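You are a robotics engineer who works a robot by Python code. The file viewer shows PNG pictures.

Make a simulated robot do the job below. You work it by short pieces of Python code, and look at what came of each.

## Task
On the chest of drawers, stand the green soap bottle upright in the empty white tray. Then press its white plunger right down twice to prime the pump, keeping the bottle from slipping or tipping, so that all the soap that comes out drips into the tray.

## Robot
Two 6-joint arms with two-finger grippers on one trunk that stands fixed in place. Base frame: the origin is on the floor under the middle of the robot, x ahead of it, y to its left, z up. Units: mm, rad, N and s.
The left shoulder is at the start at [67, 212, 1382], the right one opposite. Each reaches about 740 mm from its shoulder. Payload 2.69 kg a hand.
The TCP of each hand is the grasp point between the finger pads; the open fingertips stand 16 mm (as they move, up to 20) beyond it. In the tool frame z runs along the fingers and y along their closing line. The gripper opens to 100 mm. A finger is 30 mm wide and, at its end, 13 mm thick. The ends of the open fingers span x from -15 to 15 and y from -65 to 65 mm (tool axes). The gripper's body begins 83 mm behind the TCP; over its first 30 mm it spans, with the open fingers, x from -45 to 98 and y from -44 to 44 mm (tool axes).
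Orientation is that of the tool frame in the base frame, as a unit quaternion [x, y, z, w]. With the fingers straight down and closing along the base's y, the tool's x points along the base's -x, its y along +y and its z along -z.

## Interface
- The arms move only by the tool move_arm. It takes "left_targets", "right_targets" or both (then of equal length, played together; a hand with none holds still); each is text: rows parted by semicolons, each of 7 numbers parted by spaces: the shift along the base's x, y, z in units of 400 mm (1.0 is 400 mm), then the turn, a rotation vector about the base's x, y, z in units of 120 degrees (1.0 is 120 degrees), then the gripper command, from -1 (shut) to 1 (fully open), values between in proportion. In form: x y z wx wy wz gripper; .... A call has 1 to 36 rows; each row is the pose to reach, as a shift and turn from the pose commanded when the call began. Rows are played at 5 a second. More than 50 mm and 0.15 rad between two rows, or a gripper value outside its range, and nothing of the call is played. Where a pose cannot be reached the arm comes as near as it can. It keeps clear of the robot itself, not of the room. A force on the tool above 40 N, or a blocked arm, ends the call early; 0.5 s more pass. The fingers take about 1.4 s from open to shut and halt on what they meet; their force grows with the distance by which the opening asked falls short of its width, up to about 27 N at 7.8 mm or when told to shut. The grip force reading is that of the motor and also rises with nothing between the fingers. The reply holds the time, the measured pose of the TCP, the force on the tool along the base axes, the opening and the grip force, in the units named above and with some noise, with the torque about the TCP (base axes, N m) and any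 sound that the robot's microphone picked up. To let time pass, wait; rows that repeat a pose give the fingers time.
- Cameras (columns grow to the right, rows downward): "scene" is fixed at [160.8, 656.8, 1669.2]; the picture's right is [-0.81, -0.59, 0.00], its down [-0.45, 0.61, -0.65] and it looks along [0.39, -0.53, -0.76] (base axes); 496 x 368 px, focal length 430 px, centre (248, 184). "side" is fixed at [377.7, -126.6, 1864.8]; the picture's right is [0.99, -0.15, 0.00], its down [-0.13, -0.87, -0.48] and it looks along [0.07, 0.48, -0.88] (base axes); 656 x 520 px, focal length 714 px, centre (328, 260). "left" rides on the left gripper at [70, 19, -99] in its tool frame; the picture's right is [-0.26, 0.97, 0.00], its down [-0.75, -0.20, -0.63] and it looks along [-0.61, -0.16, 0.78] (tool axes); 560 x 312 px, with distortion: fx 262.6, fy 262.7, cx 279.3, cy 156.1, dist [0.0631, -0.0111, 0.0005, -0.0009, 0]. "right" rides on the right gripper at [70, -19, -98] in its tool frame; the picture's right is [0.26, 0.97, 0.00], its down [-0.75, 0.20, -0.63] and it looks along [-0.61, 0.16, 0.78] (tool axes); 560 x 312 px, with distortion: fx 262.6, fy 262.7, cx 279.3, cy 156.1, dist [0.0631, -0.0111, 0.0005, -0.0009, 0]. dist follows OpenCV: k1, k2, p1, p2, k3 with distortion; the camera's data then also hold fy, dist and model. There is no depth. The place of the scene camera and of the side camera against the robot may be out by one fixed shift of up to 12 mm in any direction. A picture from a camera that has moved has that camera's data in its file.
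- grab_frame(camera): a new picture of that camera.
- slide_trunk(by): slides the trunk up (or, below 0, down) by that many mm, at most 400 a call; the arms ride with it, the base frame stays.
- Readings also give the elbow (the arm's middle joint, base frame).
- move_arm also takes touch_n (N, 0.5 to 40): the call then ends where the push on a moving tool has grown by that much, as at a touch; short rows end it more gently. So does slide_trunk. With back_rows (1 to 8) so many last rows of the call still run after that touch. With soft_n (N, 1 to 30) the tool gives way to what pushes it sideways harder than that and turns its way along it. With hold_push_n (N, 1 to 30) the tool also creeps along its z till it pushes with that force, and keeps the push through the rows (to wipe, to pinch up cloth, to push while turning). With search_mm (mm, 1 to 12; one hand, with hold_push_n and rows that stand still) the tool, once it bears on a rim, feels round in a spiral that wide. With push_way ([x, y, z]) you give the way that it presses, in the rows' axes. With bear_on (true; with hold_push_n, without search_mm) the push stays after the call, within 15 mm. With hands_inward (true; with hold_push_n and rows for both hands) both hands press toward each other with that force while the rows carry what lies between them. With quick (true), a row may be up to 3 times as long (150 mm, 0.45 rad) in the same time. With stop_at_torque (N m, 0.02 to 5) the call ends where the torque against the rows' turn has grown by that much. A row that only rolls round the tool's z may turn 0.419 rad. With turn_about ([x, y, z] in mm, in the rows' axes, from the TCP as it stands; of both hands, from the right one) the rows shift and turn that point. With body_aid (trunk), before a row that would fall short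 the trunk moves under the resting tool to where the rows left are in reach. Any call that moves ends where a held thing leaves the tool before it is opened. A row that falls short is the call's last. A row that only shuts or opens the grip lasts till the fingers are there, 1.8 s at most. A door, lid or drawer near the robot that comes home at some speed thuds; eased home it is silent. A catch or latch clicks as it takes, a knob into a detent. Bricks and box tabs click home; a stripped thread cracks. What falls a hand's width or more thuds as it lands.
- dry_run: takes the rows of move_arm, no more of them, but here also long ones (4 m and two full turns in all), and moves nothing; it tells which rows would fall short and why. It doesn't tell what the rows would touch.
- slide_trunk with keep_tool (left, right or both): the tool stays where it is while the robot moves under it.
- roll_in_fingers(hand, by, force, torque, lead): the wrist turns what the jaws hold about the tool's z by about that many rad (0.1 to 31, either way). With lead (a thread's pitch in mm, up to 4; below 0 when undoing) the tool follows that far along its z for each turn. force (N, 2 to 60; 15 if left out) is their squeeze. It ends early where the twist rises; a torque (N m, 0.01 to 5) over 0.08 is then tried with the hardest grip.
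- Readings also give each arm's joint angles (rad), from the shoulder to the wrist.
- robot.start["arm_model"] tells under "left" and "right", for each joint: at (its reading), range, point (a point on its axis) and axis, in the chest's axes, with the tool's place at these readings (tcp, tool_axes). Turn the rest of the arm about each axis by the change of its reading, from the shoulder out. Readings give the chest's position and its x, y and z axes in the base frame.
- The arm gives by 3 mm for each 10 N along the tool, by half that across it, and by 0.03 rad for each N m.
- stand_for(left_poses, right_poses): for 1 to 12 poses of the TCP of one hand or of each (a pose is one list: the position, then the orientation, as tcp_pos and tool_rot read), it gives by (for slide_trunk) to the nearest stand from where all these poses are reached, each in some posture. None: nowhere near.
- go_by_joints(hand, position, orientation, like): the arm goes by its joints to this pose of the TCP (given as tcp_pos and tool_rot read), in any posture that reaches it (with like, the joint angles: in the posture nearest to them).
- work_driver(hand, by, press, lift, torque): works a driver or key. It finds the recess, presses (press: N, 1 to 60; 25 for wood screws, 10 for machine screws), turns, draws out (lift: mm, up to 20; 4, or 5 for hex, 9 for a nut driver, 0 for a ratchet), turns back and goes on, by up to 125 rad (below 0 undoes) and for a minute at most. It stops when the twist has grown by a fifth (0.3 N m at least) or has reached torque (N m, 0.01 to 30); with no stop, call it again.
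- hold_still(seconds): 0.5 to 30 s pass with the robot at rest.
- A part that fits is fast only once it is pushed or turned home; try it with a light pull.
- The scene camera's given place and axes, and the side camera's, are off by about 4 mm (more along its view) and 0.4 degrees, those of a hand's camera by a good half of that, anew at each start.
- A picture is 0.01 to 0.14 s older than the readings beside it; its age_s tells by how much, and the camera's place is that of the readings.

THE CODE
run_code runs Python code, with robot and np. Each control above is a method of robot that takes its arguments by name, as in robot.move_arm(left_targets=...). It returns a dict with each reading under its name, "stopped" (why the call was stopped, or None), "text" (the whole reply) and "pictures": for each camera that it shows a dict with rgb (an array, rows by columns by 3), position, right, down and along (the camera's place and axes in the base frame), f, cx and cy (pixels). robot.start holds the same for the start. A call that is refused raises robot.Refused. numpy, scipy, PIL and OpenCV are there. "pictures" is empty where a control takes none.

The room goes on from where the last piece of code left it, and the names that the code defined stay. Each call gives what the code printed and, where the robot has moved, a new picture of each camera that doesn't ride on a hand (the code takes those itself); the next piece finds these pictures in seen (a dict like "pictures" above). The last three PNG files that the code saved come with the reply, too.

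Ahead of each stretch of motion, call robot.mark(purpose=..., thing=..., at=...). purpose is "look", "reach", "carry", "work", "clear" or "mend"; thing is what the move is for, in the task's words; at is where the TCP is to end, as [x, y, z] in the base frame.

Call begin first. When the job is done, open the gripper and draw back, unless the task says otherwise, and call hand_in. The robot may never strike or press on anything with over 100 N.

Request:
begin()

```text
The code runs in /workdir/runs/start0.
time: 0.0
left_tcp_pos: [222.7, 308.8, 1170.0]
left_tool_rot: [0.0, 1.0, 0.0, 0.0]
left_contact_force: [-0.4, 0.9, 0.4]
left_wrist_torque: [0.04, 0.0, -0.01]
left_opening: 100.0
left_finger_force: 0.0
left_joint angles: [-0.173, 1.785, 0.0, 2.428, -1.555, 1.299, -2.321]
left_elbow: [88.7, 495.2, 1438.4]
right_tcp_pos: [562.0, -210.5, 1094.7]
right_tool_rot: [0.0, 1.0, 0.0, 0.0]
right_contact_force: [-1.1, 0.7, -1.0]
right_wrist_torque: [0.02, 0.0, -0.01]
right_opening: 100.1
right_finger_force: 0.0
right_joint angles: [0.92, 0.113, 0.0, 1.103, 0.201, -1.979, 0.23]
right_elbow: [327.6, -200.7, 1230.8]
trunk travel left (down, up): [-940.0, 0.0]
chest position: [-1.2, 0.1, 1381.3]
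chest axes: [[1.0, 0.0, -0.0001], [0.0, 1.0, -0.0001], [0.0001, 0.0001, 1.0]]
at 0 s; pictures: scene, side
```

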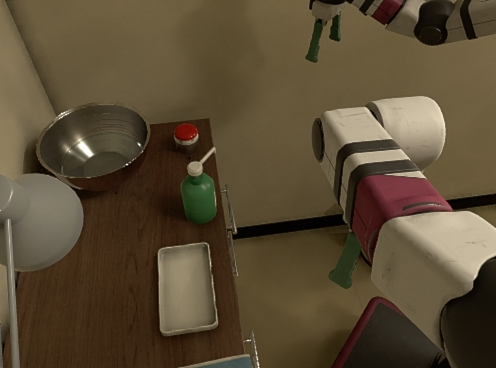

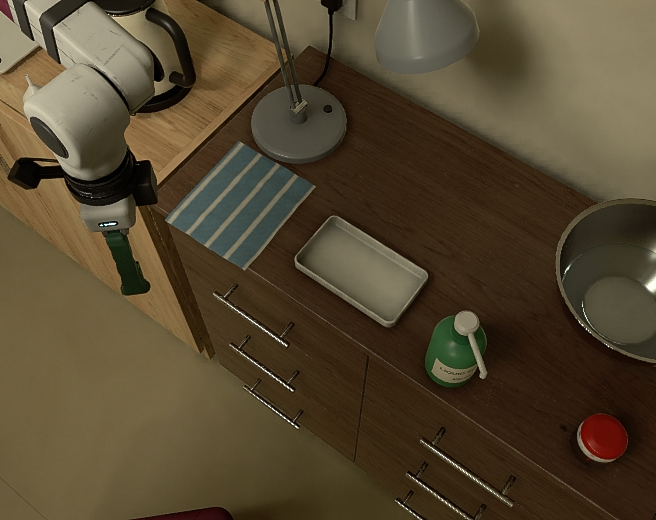

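```python
from PIL import Image
import cv2
S=robot.start
print(S.keys())
for k,v in S['pictures'].items():
    print(k,{a:b for a,b in v.items() if a!='rgb'})
print(S['arm_model'])
def save(p,name,box=None,s=3):
    im=Image.fromarray(p['rgb'] if isinstance(p,dict) else p)
    if box: im=im.crop(box)
    im=im.resize((int(im.width*s),int(im.height*s)),Image.BICUBIC); im.save(name)
save(S['pictures']['scene'],'a.png',(140,110,270,350),5)
save(S['pictures']['side'],'b.png',(280,200,520,410),5)
r=robot.grab_frame(camera='left'); print(r['text'])
l0=r['pictures']['left']
r=robot.grab_frame(camera='right'); r0=r['pictures']['right']
save(np.vstack([l0['rgb'],r0['rgb']]),'c.png',None,2)
```

```text
dict_keys(['stopped', 'text', 'time', 'left_tcp_pos', 'left_tool_rot', 'left_contact_force', 'left_wrist_torque', 'left_opening', 'left_finger_force', 'left_joint angles', 'left_elbow', 'right_tcp_pos', 'right_tool_rot', 'right_contact_force', 'right_wrist_torque', 'right_opening', 'right_finger_force', 'right_joint angles', 'right_elbow', 'trunk travel left (down, up)', 'chest position', 'chest axes', 'pictures', 'arm_model'])
scene {'position': array([ 160.8,  656.8, 1669.2]), 'right': array([-0.8062, -0.5916,  0.    ]), 'down': array([-0.4489,  0.6117, -0.6514]), 'along': array([ 0.3854, -0.5251, -0.7588]), 'f': 430.4, 'cx': 248.0, 'cy': 184.0, 'age_s': 0.056}
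right {'position': array([ 491.9, -231.3, 1192. ]), 'right': array([-2.568e-01,  9.665e-01,  5.000e-04]), 'down': array([0.7508, 0.1992, 0.6297]), 'along': array([ 0.6085,  0.1622, -0.7768]), 'f': 262.6, 'cx': 279.3, 'cy': 156.1, 'fy': 262.7, 'dist': array([ 0.0631, -0.0111,  0.0005, -0.0009,  0.    ]), 'model': 'radial', 'age_s': 0.025}
left {'position': array([ 152.5,  328.6, 1270.8]), 'right': array([2.574e-01, 9.663e-01, 1.000e-04]), 'down': array([ 0.7514, -0.2002,  0.6287]), 'along': array([ 0.6075, -0.1617, -0.7777]), 'f': 262.6, 'cx': 279.3, 'cy': 156.1, 'fy': 262.7, 'dist': array([ 0.0631, -0.0111,  0.0005, -0.0009,  0.    ]), 'model': 'radial', 'age_s': 0.037}
side {'position': array([ 377.7, -126.6, 1864.8]), 'right': array([ 0.9894, -0.1451,  0.    ]), 'down': array([-0.1271, -0.8668, -0.4822]), 'along': array([ 0.07  ,  0.4771, -0.8761]), 'f': 714.3, 'cx': 328.0, 'cy': 260.0, 'age_s': 0.09}
{'left': {'at': [-0.17331, 1.78495, 0.0, 2.42705, -1.55474, 1.29818, -2.32094], 'range': [[-1.15192, 2.96706], [-0.40143, 2.56563], [0.0, 0.0], [0.03491, 2.51327], [-2.86234, 2.86234], [-2.00713, 2.00713], [-3.00197, 3.00197]], 'point': [[69.8, 147.9, 0.1], [66.5, 212.0, 0.4], [65.3, 296.3, 18.8], [89.4, 494.4, 57.3], [159.1, 460.0, 37.5], [222.5, 308.5, -5.6], [222.5, 308.5, -60.6]], 'axis': [[0.0, -0.9553, -0.2956], [0.985, 0.051, -0.1646], [0.0, 0.0, 0.0], [-0.1717, 0.2082, -0.9629], [-0.6566, 0.7045, 0.2694], [0.7316, 0.6818, 0.0002], [0.0, -0.0003, 1.0]], 'slides': [False, False, False, False, False, False, False], 'tcp': [222.5, 308.5, -210.6], 'tool_axes': [[-1.0, 0.0, 0.0], [0.0, 1.0, 0.0003], [0.0, 0.0003, -1.0]]}, 'right': {'at': [0.92049, 0.11362, 0.0, 1.1027, 0.20071, -1.97955, 0.23126], 'range': [[-1.15192, 2.96706], [-0.40143, 2.56563], [0.0, 0.0], [0.03491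, 2.51327], [-2.86234, 2.86234], [-2.00713, 2.00713], [-3.00197, 3.00197]], 'point': [[69.8, -148.2, 0.1], [84.9, -210.2, 7.2], [152.4, -210.1, -46.6], [326.6, -203.4, -151.1], [405.5, -190.4, -145.9], [561.5, -212.1, -82.2], [561.5, -212.1, -137.2]], 'axis': [[0.0, -0.9554, 0.2954], [-0.6053, -0.2351, -0.7605], [0.0, 0.0, 0.0], [0.1474, -0.972, 0.1832], [0.8931, 0.2104, 0.3976], [0.2292, -0.9734, 0.0003], [0.0002, -0.0002, -1.0]], 'slides': [False, False, False, False, False, False, False], 'tcp': [561.6, -212.2, -287.2], 'tool_axes': [[-1.0, 0.0, -0.0002], [0.0, 1.0, -0.0002], [0.0002, -0.0002, -1.0]]}}
taken
at 0 s; pictures: a.png, b.png, c.png
```

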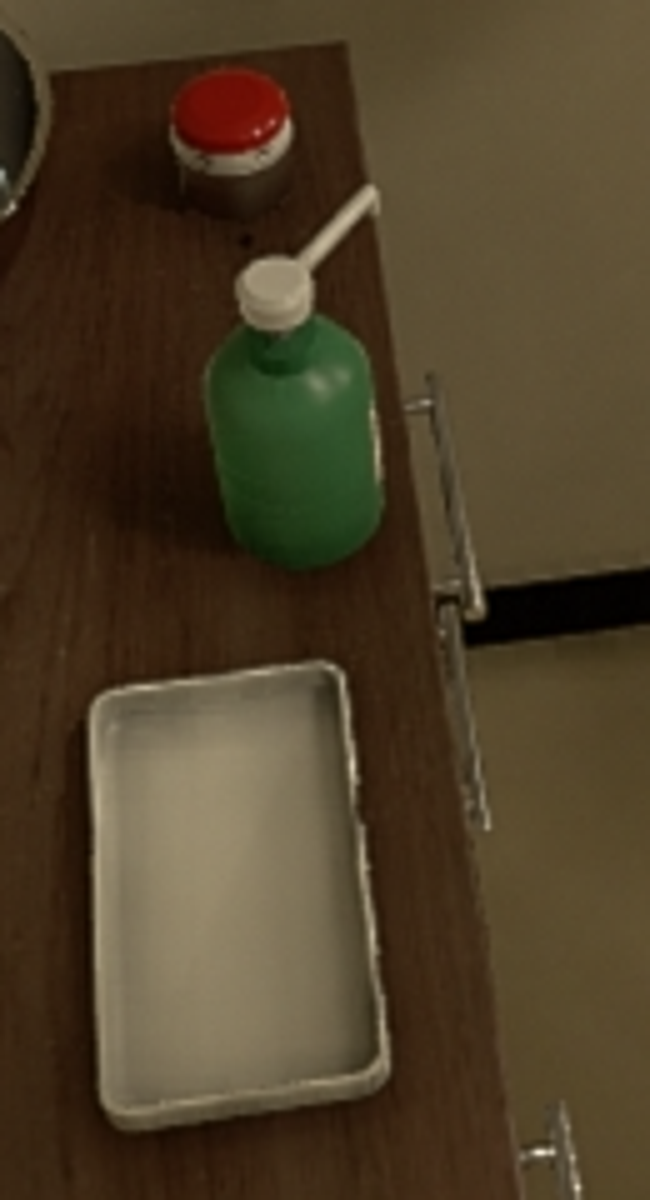

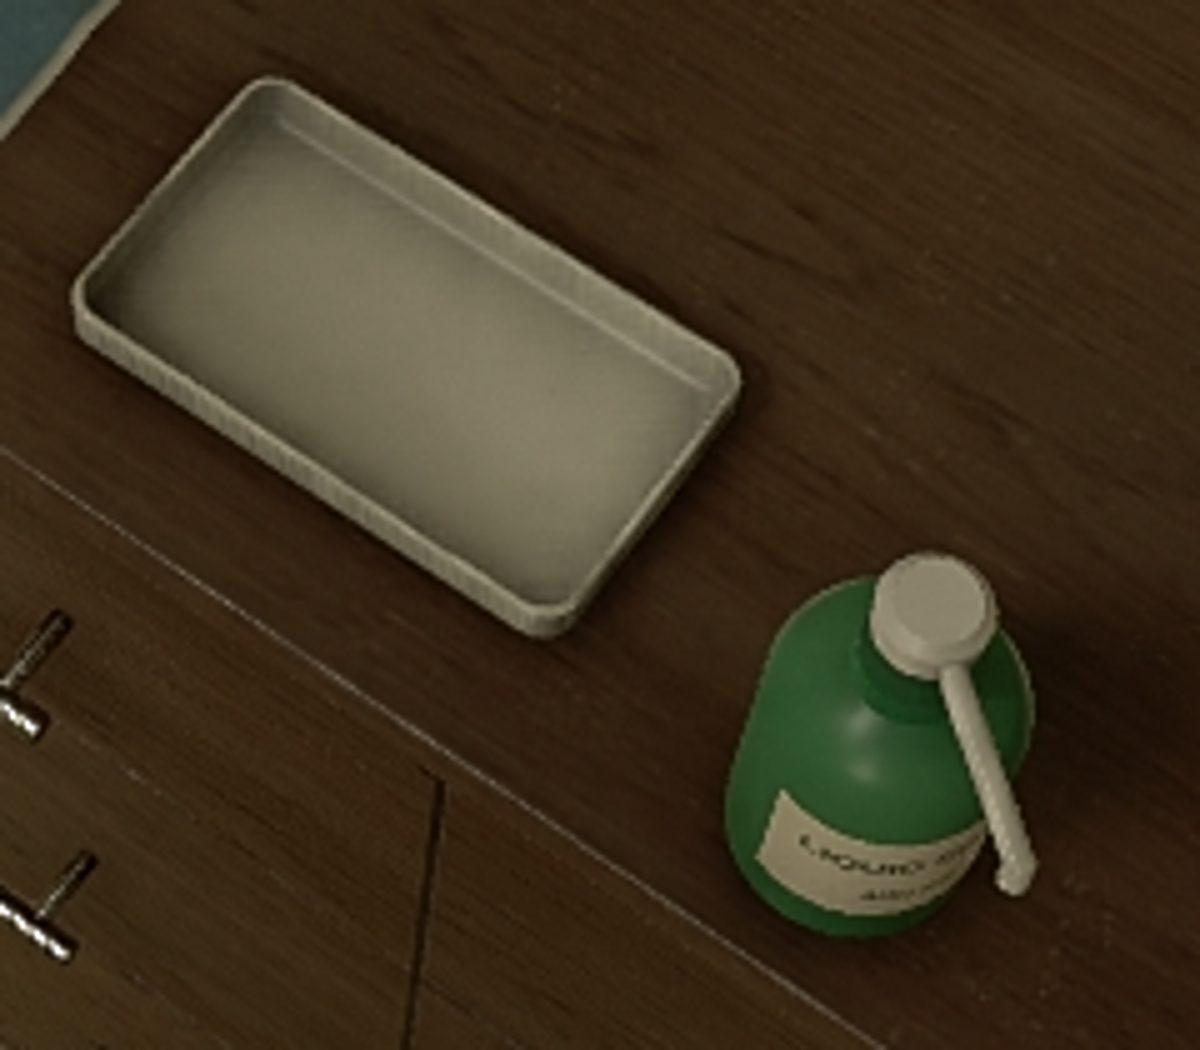

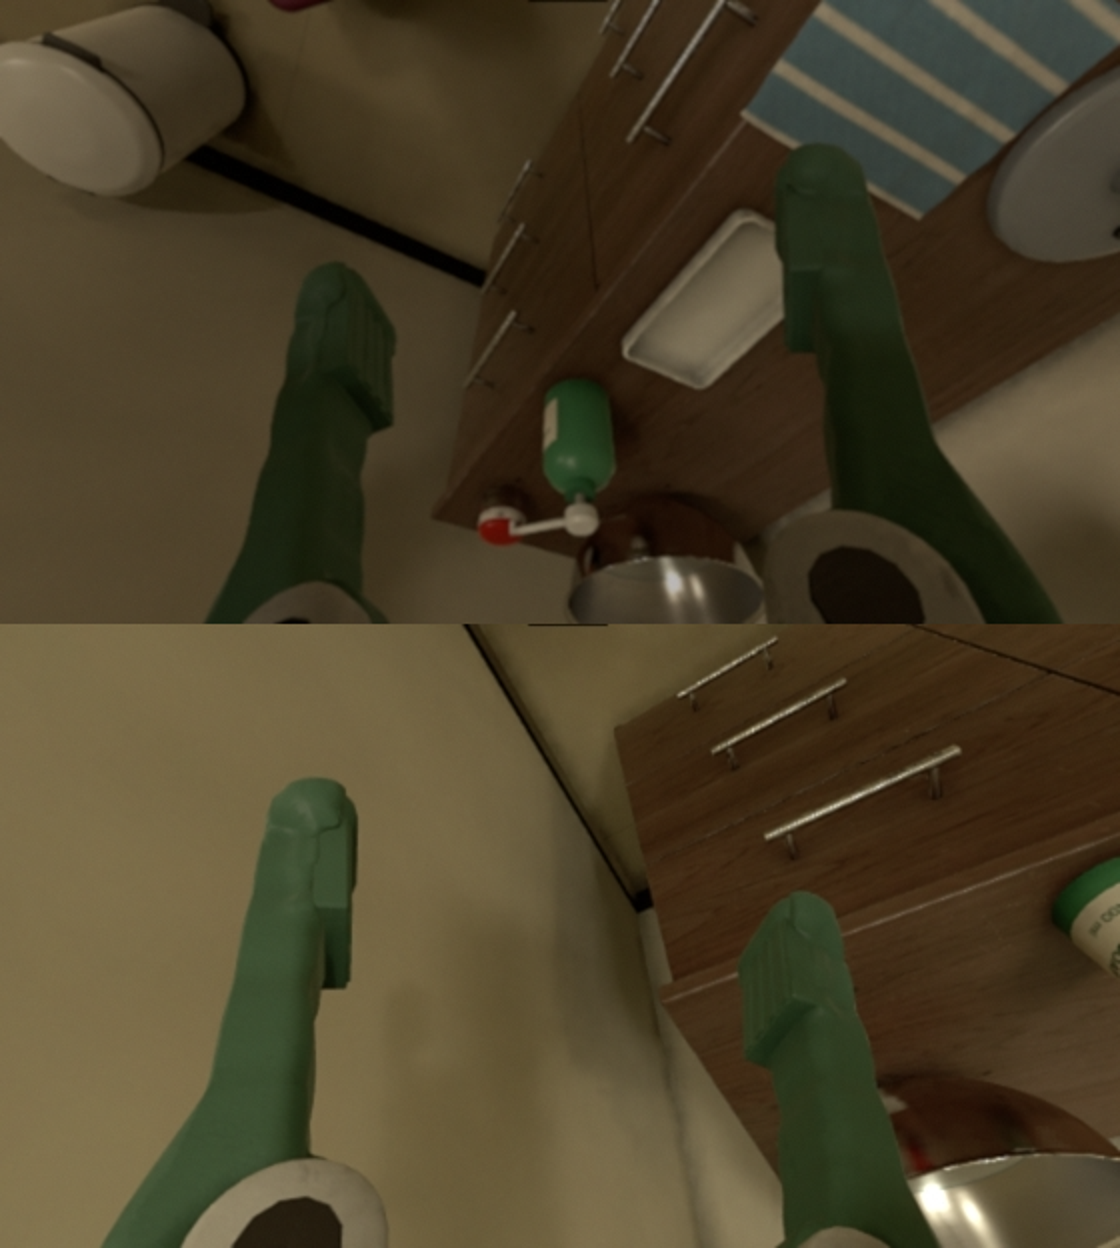

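```python
from scipy.spatial.transform import Rotation as R
from scipy.optimize import least_squares
np.set_printoptions(precision=3,suppress=True,linewidth=150)
def ray(p,uv):
    u,v=uv
    if 'dist' in p:
        K=np.array([[p['f'],0,p['cx']],[0,p['fy'],p['cy']],[0,0,1]])
        x,y=cv2.undistortPoints(np.array([[[u,v]]],float),K,np.array(p['dist'],float))[0,0]
    else:
        x=(u-p['cx'])/p['f']; y=(v-p['cy'])/p['f']
    d=x*p['right']+y*p['down']+p['along']
    return np.array(p['position'],float),d/np.linalg.norm(d)
def proj(p,X):
    X=np.atleast_2d(np.array(X,float))-p['position']
    c=np.stack([X@p['right'],X@p['down'],X@p['along']],1)
    if 'dist' in p:
        K=np.array([[p['f'],0,p['cx']],[0,p['fy'],p['cy']],[0,0,1]])
        return cv2.projectPoints(c,np.zeros(3),np.zeros(3),K,np.array(p['dist'],float))[0][:,0]
    return np.stack([c[:,0]/c[:,2]*p['f']+p['cx'],c[:,1]/c[:,2]*p['f']+p['cy']],1)
def tri(obs):
    A=np.zeros((3,3));b=np.zeros(3);rs=[]
    for p,uv in obs:
        o,d=ray(p,uv);M=np.eye(3)-np.outer(d,d);A+=M;b+=M@o;rs.append((o,M))
    X=np.linalg.solve(A,b)
    return X,[round(float(np.linalg.norm(M@(X-o))),1) for o,M in rs]
def onz(p,uv,z):
    o,d=ray(p,uv);return o+d*(z-o[2])/d[2]
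sc=S['pictures']['scene'];sd=S['pictures']['side']
A=lambda u,v:(140+u/5,110+v/5)
B=lambda u,v:(280+u/5,200+v/5)
L=lambda u,v:(u/2,v/2)
print('plunger',tri([(sc,A(275,283)),(sd,B(937,603))]),tri([(sc,A(275,283)),(sd,B(937,603)),(l0,L(581,522))]))
print('spout bend',tri([(sc,A(370,192)),(sd,B(1019,865))]),tri([(sc,A(370,192)),(sd,B(1019,865)),(l0,L(513,531))]))
for n,a,b in [('c1',(88,692),(752,370)),('c2',(340,657),(552,622)),('c3',(390,1070),(68,297)),('c4',(103,1115),(268,67))]:
    print(n,tri([(sc,A(*a)),(sd,B(*b))]))
print('jar',tri([(sc,A(230,105)),(sd,(603,436))]))
print('chest corner',tri([(sc,A(347,42)),(l0,L(435,517)),(r0,(663/2,(998-624)/2))]))
print('cloth corner',tri([(sc,(249,354)),(l0,L(742,115)),(sd,(245.5,269))]))
save(sc,'a.png',None,2.5);save(sd,'b.png',None,2)
save(l0,'c.png',(220,90,410,290),6)
```

```text
plunger (array([ 614.765,  225.108, 1006.407]), [0.9, 0.9]) (array([ 615.196,  226.024, 1004.502]), [2.0, 0.9, 1.9])
spout bend (array([620.722, 154.253, 999.641]), [1.7, 1.7]) (array([621.127, 155.318, 999.017]), [1.7, 2.3, 2.0])
c1 (array([614.331, 367.751, 869.869]), [1.5, 1.5])
c2 (array([535.787, 290.736, 873.242]), [1.9, 1.9])
c3 (array([403.289, 422.901, 872.378]), [0.1, 0.1])
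c4 (array([479.411, 500.042, 871.285]), [0.5, 0.5])
jar (array([785.976,  75.27 , 903.336]), [2.7, 2.7])
chest corner (array([814.897, -43.156, 845.688]), [4.5, 4.6, 3.7])
cloth corner (array([325.566, 428.523, 853.06 ]), [1.0, 1.5, 1.2])
at 0 s; pictures: a.png, b.png, c.png
```

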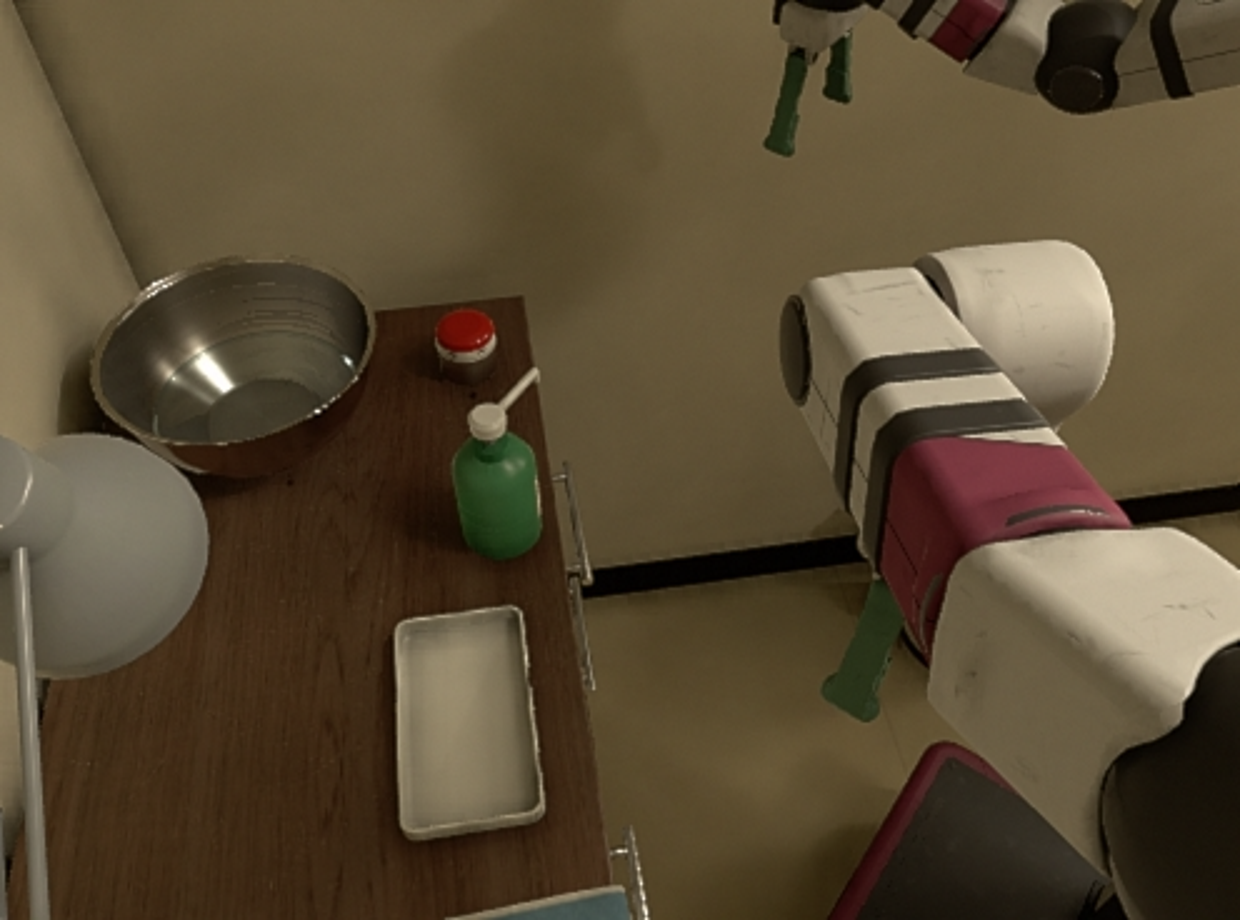

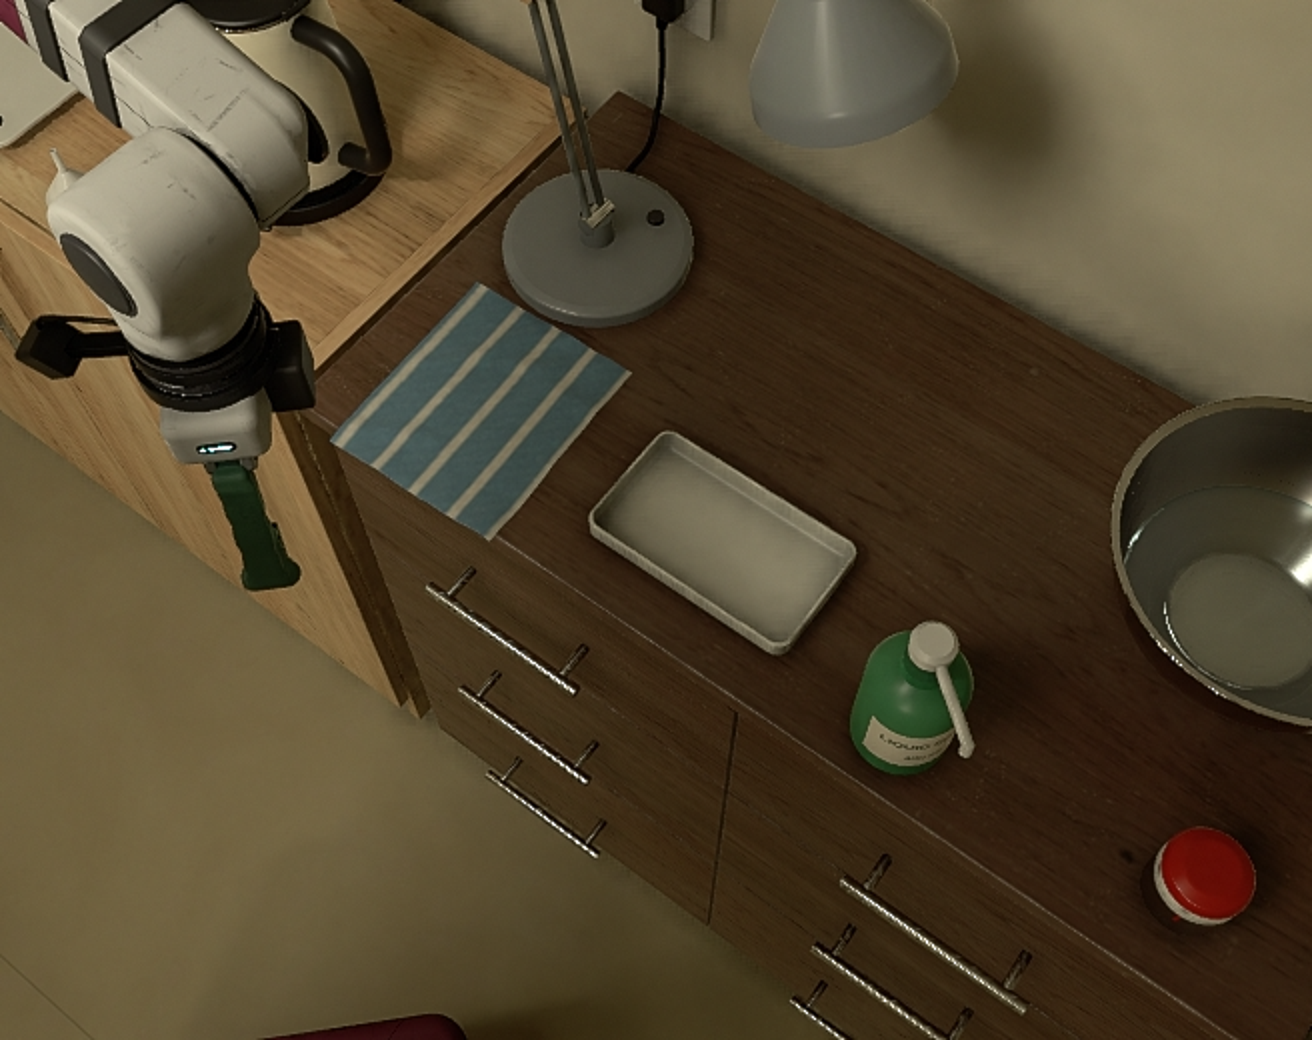

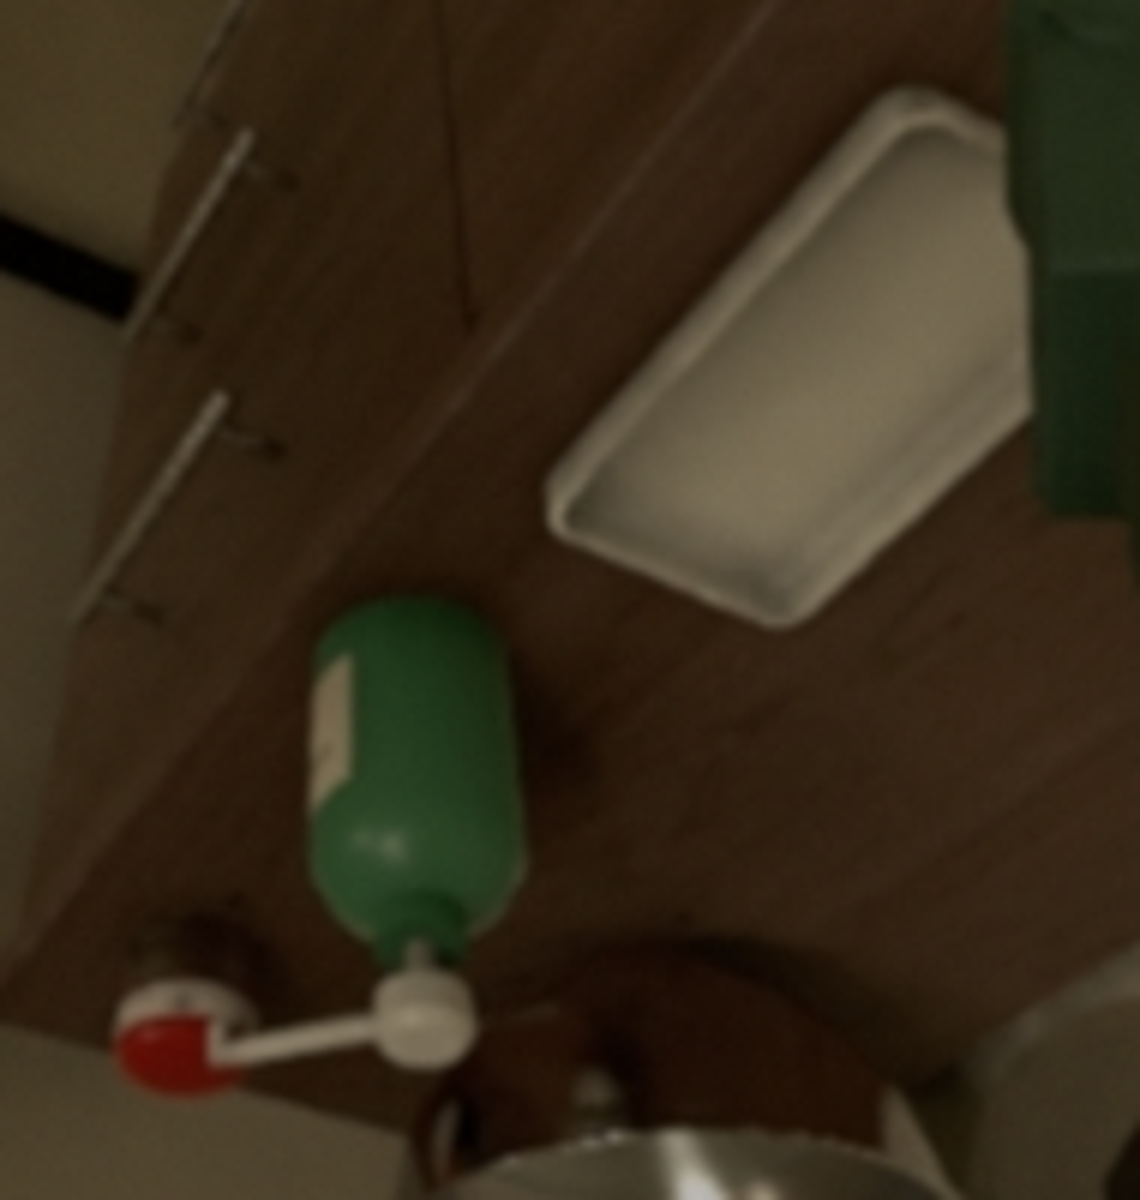

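```python
def avg(cam,n=8):
    ps=[robot.grab_frame(camera=cam)['pictures'][cam] for _ in range(n)]
    p=dict(ps[-1]); p['rgb']=np.mean([q['rgb'].astype(float) for q in ps],0).round().astype(np.uint8)
    for k in('position','right','down','along'): p[k]=np.mean([q[k] for q in ps],0)
    return p
sc=avg('scene');sd=avg('side');l0=avg('left');r0=avg('right')
def bright(p,g=0.7):
    return (255*(p['rgb']/255.)**g).astype(np.uint8)
def over(p,box,s,curves,name=None,g=0.7):
    im=np.array(Image.fromarray(bright(p,g)).crop(box).resize((int((box[2]-box[0])*s),int((box[3]-box[1])*s)),Image.BICUBIC))
    off=0.5 if 'dist' in p else 0.0
    for c in curves:
        uv=(proj(p,c)+off-np.array(box[:2]))*s
        cv2.polylines(im,[np.round(uv*16).astype(np.int32)],False,(255,0,255),1,cv2.LINE_AA,4)
    if name: Image.fromarray(im).save(name)
    return im
def circ(c,r,z):
    t=np.linspace(0,2*np.pi,61);return np.stack([c[0]+r*np.cos(t),c[1]+r*np.sin(t),0*t+z],1)
over(sc,(170,138,230,232),12,[],'a.png');over(sd,(415,300,500,395),12,[],'b.png');over(l0,(235,180,320,280),11,[],'c.png')
print('lamp shade',tri([(sc,(33,222)),(sd,(427,35))]))
def Q(yaw,tilt):
    # tilt: 0 = fingers down, 90 = fingers level towards yaw
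    return (R.from_euler('z',yaw,degrees=True)*R.from_euler('y',-tilt,degrees=True)*R.from_quat([0,1,0,0]))
for nm,kw in [('L grasp/place/press',dict(left_poses=[[615,225,912,*Q(0,45).as_quat()],[490,413,915,*Q(40,45).as_quat()],[490,413,1050,*Q(40,0).as_quat()],[490,413,1005,*Q(40,0).as_quat()]])),
  ('L top',dict(left_poses=[[615,225,930,*Q(-85,0).as_quat()],[615,225,1040,*Q(-85,0).as_quat()]])),
  ('R hold',dict(right_poses=[[495,405,910,*Q(55,90).as_quat()]])),
  ('R hold2',dict(right_poses=[[495,405,910,*(Q(55,90)*R.from_euler('z',180,degrees=True)).as_quat()]])),
  ('R press',dict(right_poses=[[490,400,1020,*Q(55,85).as_quat()]]))]:
    kw={k:[[float(x) for x in p] for p in v] for k,v in kw.items()}
    try: print(nm,robot.stand_for(**kw)['text'])
    except Exception as e: print(nm,'ERR',e)
```

```text
lamp shade (array([ 606.316,  553.748, 1187.235]), [2.8, 2.8])
L grasp/place/press by: -100.0
L top by: None
R hold by: None
R hold2 by: None
R press by: None
at 0 s; pictures: scene, side, a.png, b.png, c.png
```

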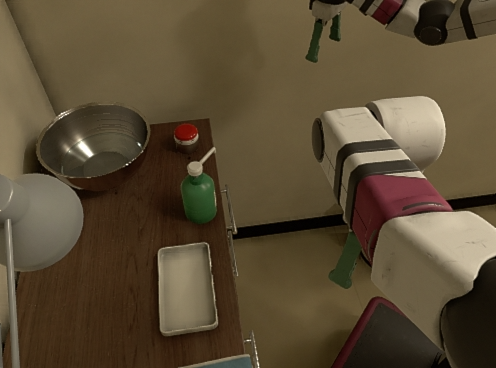

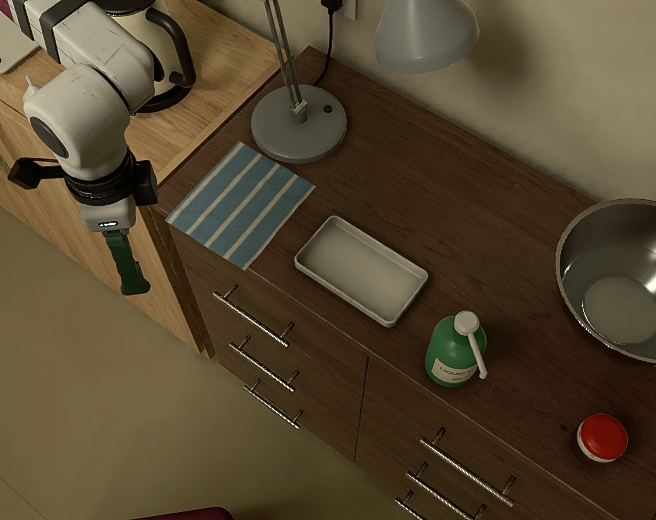

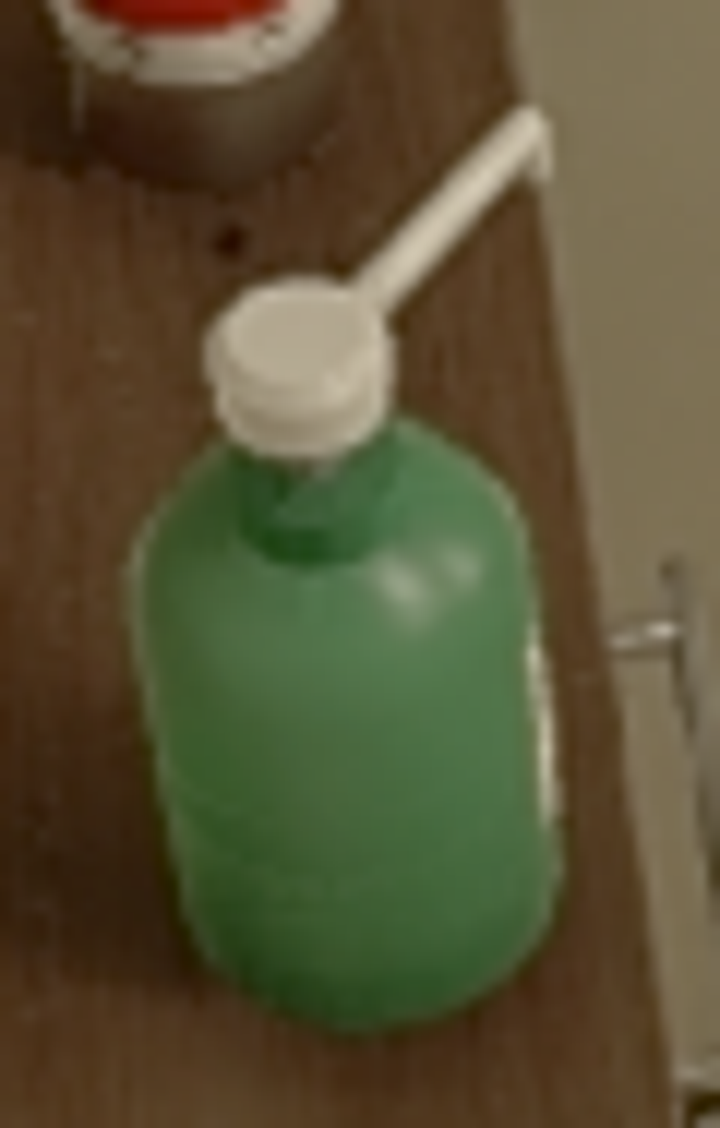

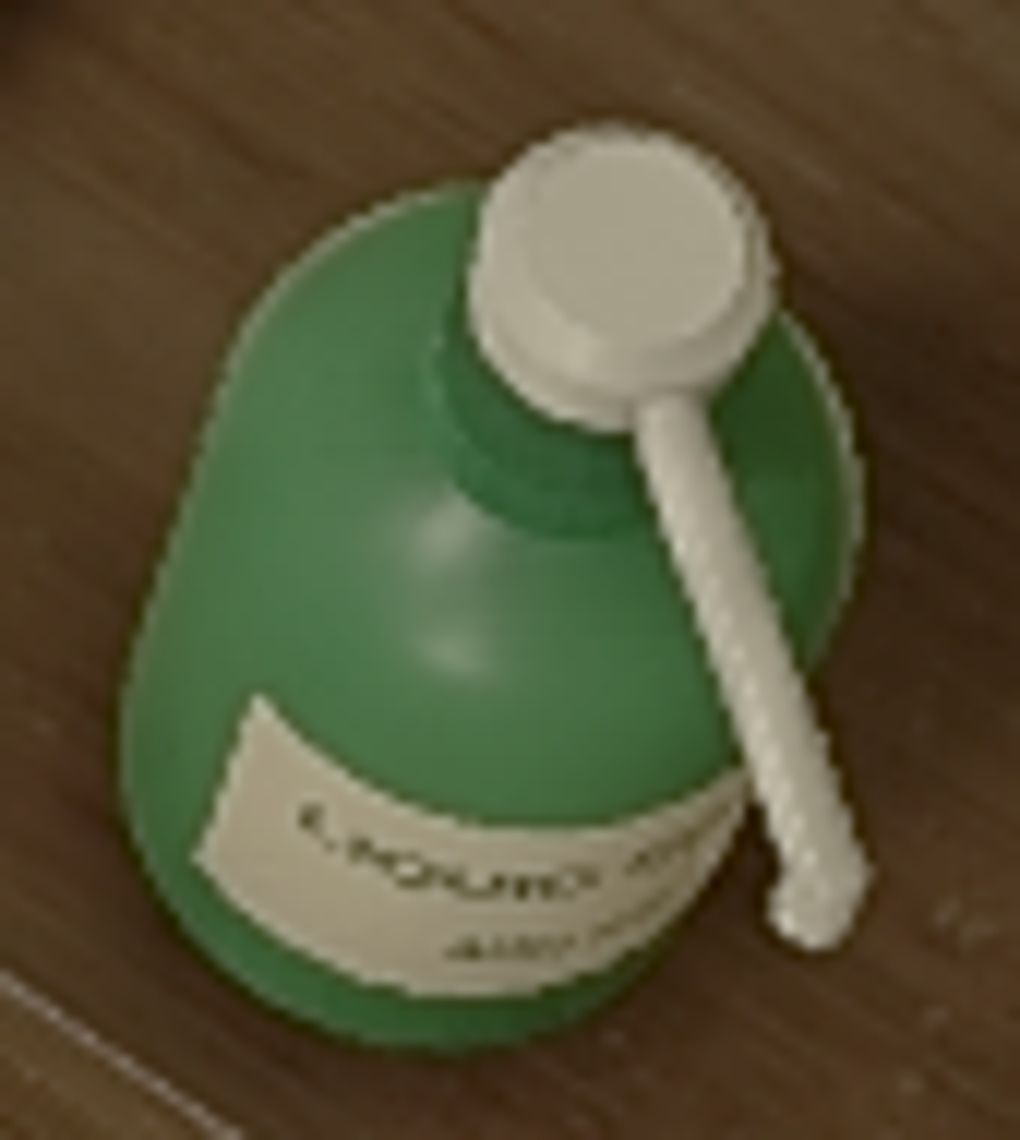

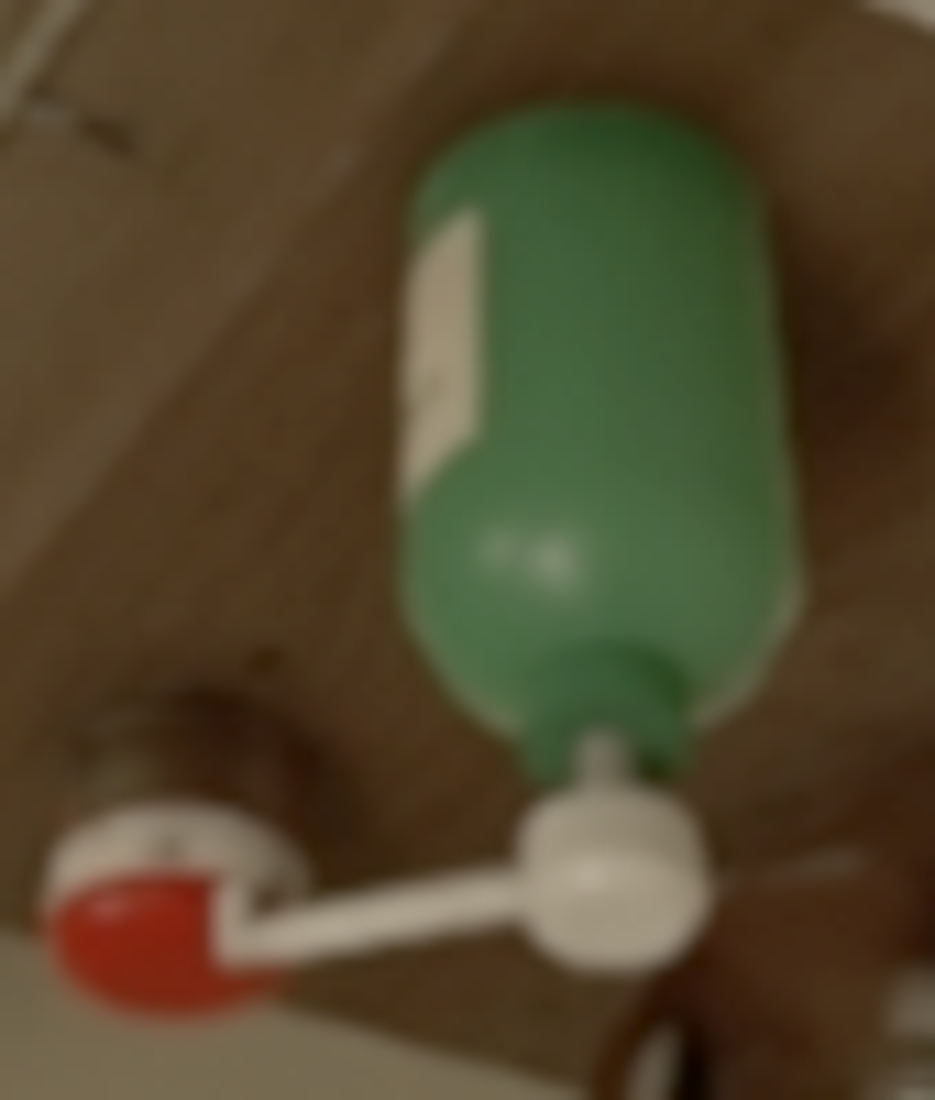

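```python
A=lambda u,v:(170+u/12,138+v/12)
B=lambda u,v:(415+u/12,300+v/12)
L=lambda u,v:(235+u/11-.5,180+v/11-.5)
print('top',tri([(sc,A(300,335)),(sd,B(635,240))]),tri([(sc,A(300,335)),(sd,B(635,240)),(l0,L(614,915))]))
print('nozzle',tri([(sc,A(539,170)),(sd,B(810,915))]),tri([(sc,A(539,170)),(sd,B(810,915)),(l0,L(232,885))]))
def rrect(c,ang,a,b,r,z):
    pts=[]
    for k,(sx,sy) in enumerate([(1,1),(-1,1),(-1,-1),(1,-1)]):
        for t in np.linspace(k*np.pi/2,(k+1)*np.pi/2,8):
            pts.append([sx*(a-r)+r*np.cos(t),sy*(b-r)+r*np.sin(t)])
    pts.append(pts[0]);pts=np.array(pts);t=np.radians(ang)
    M=np.array([[np.cos(t),-np.sin(t)],[np.sin(t),np.cos(t)]])
    pts=pts@M.T+np.array(c[:2]);return np.c_[pts,np.full(len(pts),z)]
c=(615,225)
cur=[circ(c,38,853),circ(c,38,940),circ(c,15,962),circ(c,15,975),circ(c,16,1002),circ(c,12.5,1006)]
tr=[rrect((508.2,395.4),-44.5,94,55,12,871.5),rrect((508.2,395.4),-44.5,94,55,12,852)]
over(sc,(140,135,250,345),6,cur+tr,'a.png');over(sd,(285,205,500,395),6,cur+tr,'b.png');over(l0,(235,95,400,280),6,cur+tr,'c.png')

AM=S['arm_model']['left']
def fk(q,chest_z=1381.3):
    T=np.eye(4);pts=[]
    for i in range(7):
        ax=np.array(AM['axis'][i]);p=np.array(AM['point'][i])
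        pts.append((T@np.r_[p,1])[:3])
        if np.linalg.norm(ax)==0: continue
        Rm=R.from_rotvec(ax/np.linalg.norm(ax)*(q[i]-AM['at'][i])).as_matrix()
        Ti=np.eye(4);Ti[:3,:3]=Rm;Ti[:3,3]=p-Rm@p;T=T@Ti
    o=np.array([0,0,chest_z])
    return (T@np.r_[AM['tcp'],1])[:3]+o,R.from_matrix(T[:3,:3]@np.array(AM['tool_axes']).T),np.array(pts)+o
idx=[0,1,3,4,5,6];rg=np.array(AM['range'])[idx]
def ik(p,rot,q0,cz):
    def f(x):
        q=np.zeros(7);q[idx]=x;P,Rr,_=fk(q,cz)
        return np.r_[P-p,200*(Rr*rot.inv()).as_rotvec()]
    s=least_squares(f,np.clip(np.array(q0)[idx],rg[:,0]+1e-4,rg[:,1]-1e-4),bounds=(rg[:,0],rg[:,1]))
    q=np.zeros(7);q[idx]=s.x;return q,np.linalg.norm(s.fun)
from scipy.spatial.transform import Slerp
def simpath(keys,q0,cz,n=8,show=True):
    q=np.array(q0)
    for (p0,r0_),(p1,r1) in zip(keys[:-1],keys[1:]):
        sl=Slerp([0,1],R.concatenate([r0_,r1]));me=0;mq=9
        for t in np.linspace(0,1,n+1)[1:]:
            q,e=ik(np.array(p0)*(1-t)+np.array(p1)*t,sl(t),q,cz);me=max(me,e);mq=min(mq,abs(q[5]))
        pts=fk(q,cz)[2]
        print(np.round(p1),'q',q.round(2),'err',round(me,1),'min|q5|',round(mq,2),'elbow',pts[3].round(),'wrist',pts[5].round())
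    return q
for dz in (0,-100,-150):
  for tilt in (45,55):
    print(dz,tilt)
    keys=[([222.7,308.8,1170+dz],Q(0,0)),([540,225,985],Q(0,tilt)),([615,225,912],Q(0,tilt)),([615,225,960],Q(0,tilt)),([490,413,960],Q(40,tilt)),([490,413,915],Q(40,tilt)),([440,371,1000],Q(40,tilt)),([490,413,1060],Q(40,0)),([490,413,1005],Q(40,0))]
    simpath(keys,S['left_joint angles'],1381.3+dz)
```

```text
top (array([ 614.903,  224.936, 1008.396]), [0.7, 0.7]) (array([ 615.206,  225.734, 1007.233]), [1.4, 0.9, 1.5])
nozzle (array([620.44 , 153.618, 988.033]), [0.9, 0.9]) (array([620.627, 154.004, 987.575]), [1.0, 1.1, 0.8])
0 45
[540 225 985] q [ 0.22  0.31  0.    1.55 -2.86  0.99 -3.  ] err 17.6 min|q5| 0.99 elbow [ 163.  295. 1120.] wrist [ 396.  232. 1136.]
[615 225 912] q [ 0.53  0.24  0.    0.76 -2.86  0.52 -3.  ] err 38.6 min|q5| 0.52 elbow [ 249.  264. 1156.] wrist [ 470.  223. 1066.]
[615 225 960] q [ 0.48  0.28  0.    1.05 -2.86  0.75 -3.  ] err 37.5 min|q5| 0.55 elbow [ 235.  276. 1149.] wrist [ 469.  227. 1113.]
[490 413 960] q [ 0.14  0.65  0.    1.43 -2.86  0.99 -2.42] err 31.3 min|q5| 0.77 elbow [ 137.  383. 1158.] wrist [ 375.  357. 1121.]
[490 413 915] q [ 0.16  0.58  0.    1.21 -2.86  0.78 -2.5 ] err 35.6 min|q5| 0.78 elbow [ 144.  368. 1149.] wrist [ 374.  363. 1075.]
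[ 440  371 1000] q [ 0.    0.69  0.    1.85 -2.86  1.27 -2.29] err 37.2 min|q5| 0.85 elbow [  98.  396. 1160.] wrist [ 327.  319. 1168.]
[ 490  413 1060] q [ 0.63  0.8   0.    0.99 -2.45  1.74 -2.67] err 19.6 min|q5| 1.37 elbow [ 252.  398. 1246.] wrist [ 490.  413. 1265.]
[ 490  413 1005] q [ 0.61  0.73  0.    0.84 -2.51  1.58 -2.74] err 0.0 min|q5| 1.58 elbow [ 253.  384. 1230.] wrist [ 490.  413. 1210.]
0 55
[540 225 985] q [ 0.14  0.29  0.    1.56 -2.86  0.75 -3.  ] err 24.0 min|q5| 0.75 elbow [ 139.  294. 1113.] wrist [ 374.  236. 1113.]
[615 225 912] q [ 0.48  0.22  0.    0.73 -2.86  0.28 -3.  ] err 41.7 min|q5| 0.28 elbow [ 236.  261. 1146.] wrist [ 449.  222. 1040.]
[615 225 960] q [ 0.41  0.26  0.    1.06 -2.86  0.53 -3.  ] err 40.8 min|q5| 0.31 elbow [ 216.  276. 1138.] wrist [ 448.  229. 1088.]
[490 413 960] q [ 0.08  0.66  0.    1.43 -2.86  0.79 -2.44] err 52.8 min|q5| 0.53 elbow [ 120.  387. 1157.] wrist [ 355.  366. 1106.]
[490 413 915] q [ 0.11  0.58  0.    1.18 -2.86  0.55 -2.54] err 55.1 min|q5| 0.55 elbow [ 129.  368. 1145.] wrist [ 352.  370. 1053.]
[ 440  371 1000] q [-0.06  0.73  0.    1.86 -2.86  1.11 -2.28] err 60.0 min|q5| 0.63 elbow [  81.  404. 1166.] wrist [ 311.  329. 1159.]
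[ 490  413 1060] q [ 0.63  0.8   0.    0.99 -2.45  1.74 -2.67] err 40.0 min|q5| 1.24 elbow [ 252.  398. 1246.] wrist [ 490.  413. 1265.]
[ 490  413 1005] q [ 0.61  0.73  0.    0.84 -2.51  1.58 -2.74] err 0.0 min|q5| 1.58 elbow [ 253.  384. 1230.] wrist [ 490.  413. 1210.]
-100 45
[540 225 985] q [ 0.31  0.39  0.    1.83 -2.84  1.34 -2.95] err 0.0 min|q5| 1.34 elbow [ 190.  315. 1038.] wrist [ 395.  225. 1130.]
[615 225 912] q [ 0.47  0.31  0.    1.26 -2.86  0.95 -3.  ] err 17.9 min|q5| 0.95 elbow [ 234.  287. 1052.] wrist [ 469.  228. 1062.]
[615 225 960] q [ 0.5   0.34  0.    1.41 -2.86  1.12 -3.  ] err 16.6 min|q5| 0.97 elbow [ 242.  294. 1060.] wrist [ 469.  225. 1107.]
[490 413 960] q [ 0.19  0.78  0.    1.77 -2.86  1.37 -2.29] err 13.7 min|q5| 1.14 elbow [ 149.  411. 1086.] wrist [ 377.  335. 1114.]
[490 413 915] q [ 0.15  0.72  0.    1.64 -2.86  1.2  -2.34] err 22.5 min|q5| 1.2 elbow [ 140.  400. 1073.] wrist [ 376.  346. 1074.]
[ 440  371 1000] q [ 0.13  0.81  0.    2.13 -2.86  1.66 -2.17] err 21.5 min|q5| 1.26 elbow [ 133.  418. 1088.] wrist [ 327.  290. 1153.]
[ 490  413 1060] q [ 0.75  0.91  0.    1.1  -2.36  1.98 -2.61] err 0.0 min|q5| 1.73 elbow [ 263.  414. 1189.] wrist [ 490.  413. 1265.]
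[ 490  413 1005] q [ 0.67  0.85  0.    1.06 -2.41  1.86 -2.63] err 0.0 min|q5| 1.86 elbow [ 255.  407. 1163.] wrist [ 490.  413. 1210.]
-100 55
[540 225 985] q [ 0.21  0.38  0.    1.87 -2.86  1.1  -2.96] err 3.9 min|q5| 1.1 elbow [ 160.  316. 1026.] wrist [ 373.  230. 1103.]
[615 225 912] q [ 0.39  0.3   0.    1.3  -2.86  0.74 -3.  ] err 21.7 min|q5| 0.74 elbow [ 212.  288. 1039.] wrist [ 447.  231. 1037.]
[615 225 960] q [ 0.41  0.34  0.    1.45 -2.86  0.9  -3.  ] err 20.4 min|q5| 0.76 elbow [ 217.  297. 1045.] wrist [ 447.  230. 1081.]
[490 413 960] q [ 0.12  0.82  0.    1.81 -2.86  1.22 -2.26] err 36.4 min|q5| 0.91 elbow [ 128.  421. 1090.] wrist [ 357.  344. 1105.]
[490 413 915] q [ 0.09  0.75  0.    1.66 -2.86  1.04 -2.33] err 45.4 min|q5| 1.04 elbow [ 121.  408. 1075.] wrist [ 357.  356. 1063.]
[ 440  371 1000] q [ 0.06  0.88  0.    2.17 -2.86  1.52 -2.12] err 44.8 min|q5| 1.1 elbow [ 112.  433. 1099.] wrist [ 309.  300. 1147.]
[ 490  413 1060] q [ 0.75  0.91  0.    1.1  -2.36  1.98 -2.61] err 15.0 min|q5| 1.62 elbow [ 263.  414. 1189.] wrist [ 490.  413. 1265.]
[ 490  413 1005] q [ 0.67  0.85  0.    1.06 -2.41  1.86 -2.63] err 0.0 min|q5| 1.86 elbow [ 255.  407. 1163.] wrist [ 490.  413. 1210.]
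-150 45
[540 225 985] q [ 0.41  0.46  0.    1.92 -2.78  1.5  -2.88] err 0.0 min|q5| 1.5 elbow [ 215.  330. 1008.] wrist [ 395.  225. 1130.]
[615 225 912] q [ 0.51  0.35  0.    1.41 -2.86  1.12 -3.  ] err 7.1 min|q5| 1.12 elbow [ 242.  294. 1010.] wrist [ 469.  225. 1058.]
[615 225 960] q [ 0.56  0.39  0.    1.51 -2.83  1.27 -3.  ] err 5.9 min|q5| 1.14 elbow [ 256.  304. 1025.] wrist [ 470.  225. 1105.]
[490 413 960] q [ 0.26  0.83  0.    1.88 -2.86  1.54 -2.26] err 3.9 min|q5| 1.32 elbow [ 164.  419. 1052.] wrist [ 379.  322. 1106.]
[490 413 915] q [ 0.19  0.78  0.    1.78 -2.86  1.38 -2.29] err 12.1 min|q5| 1.38 elbow [ 150.  412. 1037.] wrist [ 377.  334. 1068.]
[ 440  371 1000] q [ 0.24  0.86  0.    2.21 -2.83  1.84 -2.14] err 10.5 min|q5| 1.44 elbow [ 159.  426. 1058.] wrist [ 329.  278. 1145.]
[ 490  413 1060] q [ 0.79  0.99  0.    1.13 -2.27  2.01 -2.58] err 15.7 min|q5| 1.85 elbow [ 261.  425. 1161.] wrist [ 479.  422. 1258.]
[ 490  413 1005] q [ 0.74  0.91  0.    1.1  -2.37  1.97 -2.61] err 13.0 min|q5| 1.97 elbow [ 263.  413. 1136.] wrist [ 490.  413. 1210.]
-150 55
[540 225 985] q [ 0.29  0.44  0.    1.99 -2.85  1.29 -2.88] err 0.0 min|q5| 1.29 elbow [184. 328. 991.] wrist [ 372.  225. 1103.]
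[615 225 912] q [ 0.41  0.34  0.    1.46 -2.86  0.91 -3.  ] err 10.0 min|q5| 0.91 elbow [217. 297. 995.] wrist [ 447.  230. 1033.]
[615 225 960] q [ 0.46  0.38  0.    1.58 -2.86  1.07 -2.99] err 8.6 min|q5| 0.93 elbow [ 230.  305. 1006.] wrist [ 447.  227. 1078.]
[490 413 960] q [ 0.17  0.89  0.    1.93 -2.86  1.39 -2.21] err 24.3 min|q5| 1.1 elbow [ 141.  432. 1057.] wrist [ 357.  331. 1097.]
[490 413 915] q [ 0.12  0.83  0.    1.82 -2.86  1.24 -2.26] err 35.3 min|q5| 1.24 elbow [ 129.  422. 1042.] wrist [ 357.  343. 1059.]
[ 440  371 1000] q [ 0.16  0.92  0.    2.27 -2.86  1.71 -2.09] err 33.8 min|q5| 1.29 elbow [ 136.  439. 1064.] wrist [ 308.  284. 1134.]
[ 490  413 1060] q [ 0.79  0.99  0.    1.13 -2.27  2.01 -2.58] err 15.7 min|q5| 1.81 elbow [ 261.  425. 1161.] wrist [ 479.  422. 1258.]
[ 490  413 1005] q [ 0.74  0.91  0.    1.1  -2.37  1.97 -2.61] err 13.0 min|q5| 1.97 elbow [ 263.  413. 1136.] wrist [ 490.  413. 1210.]
at 0 s; pictures: a.png, b.png, c.png
```

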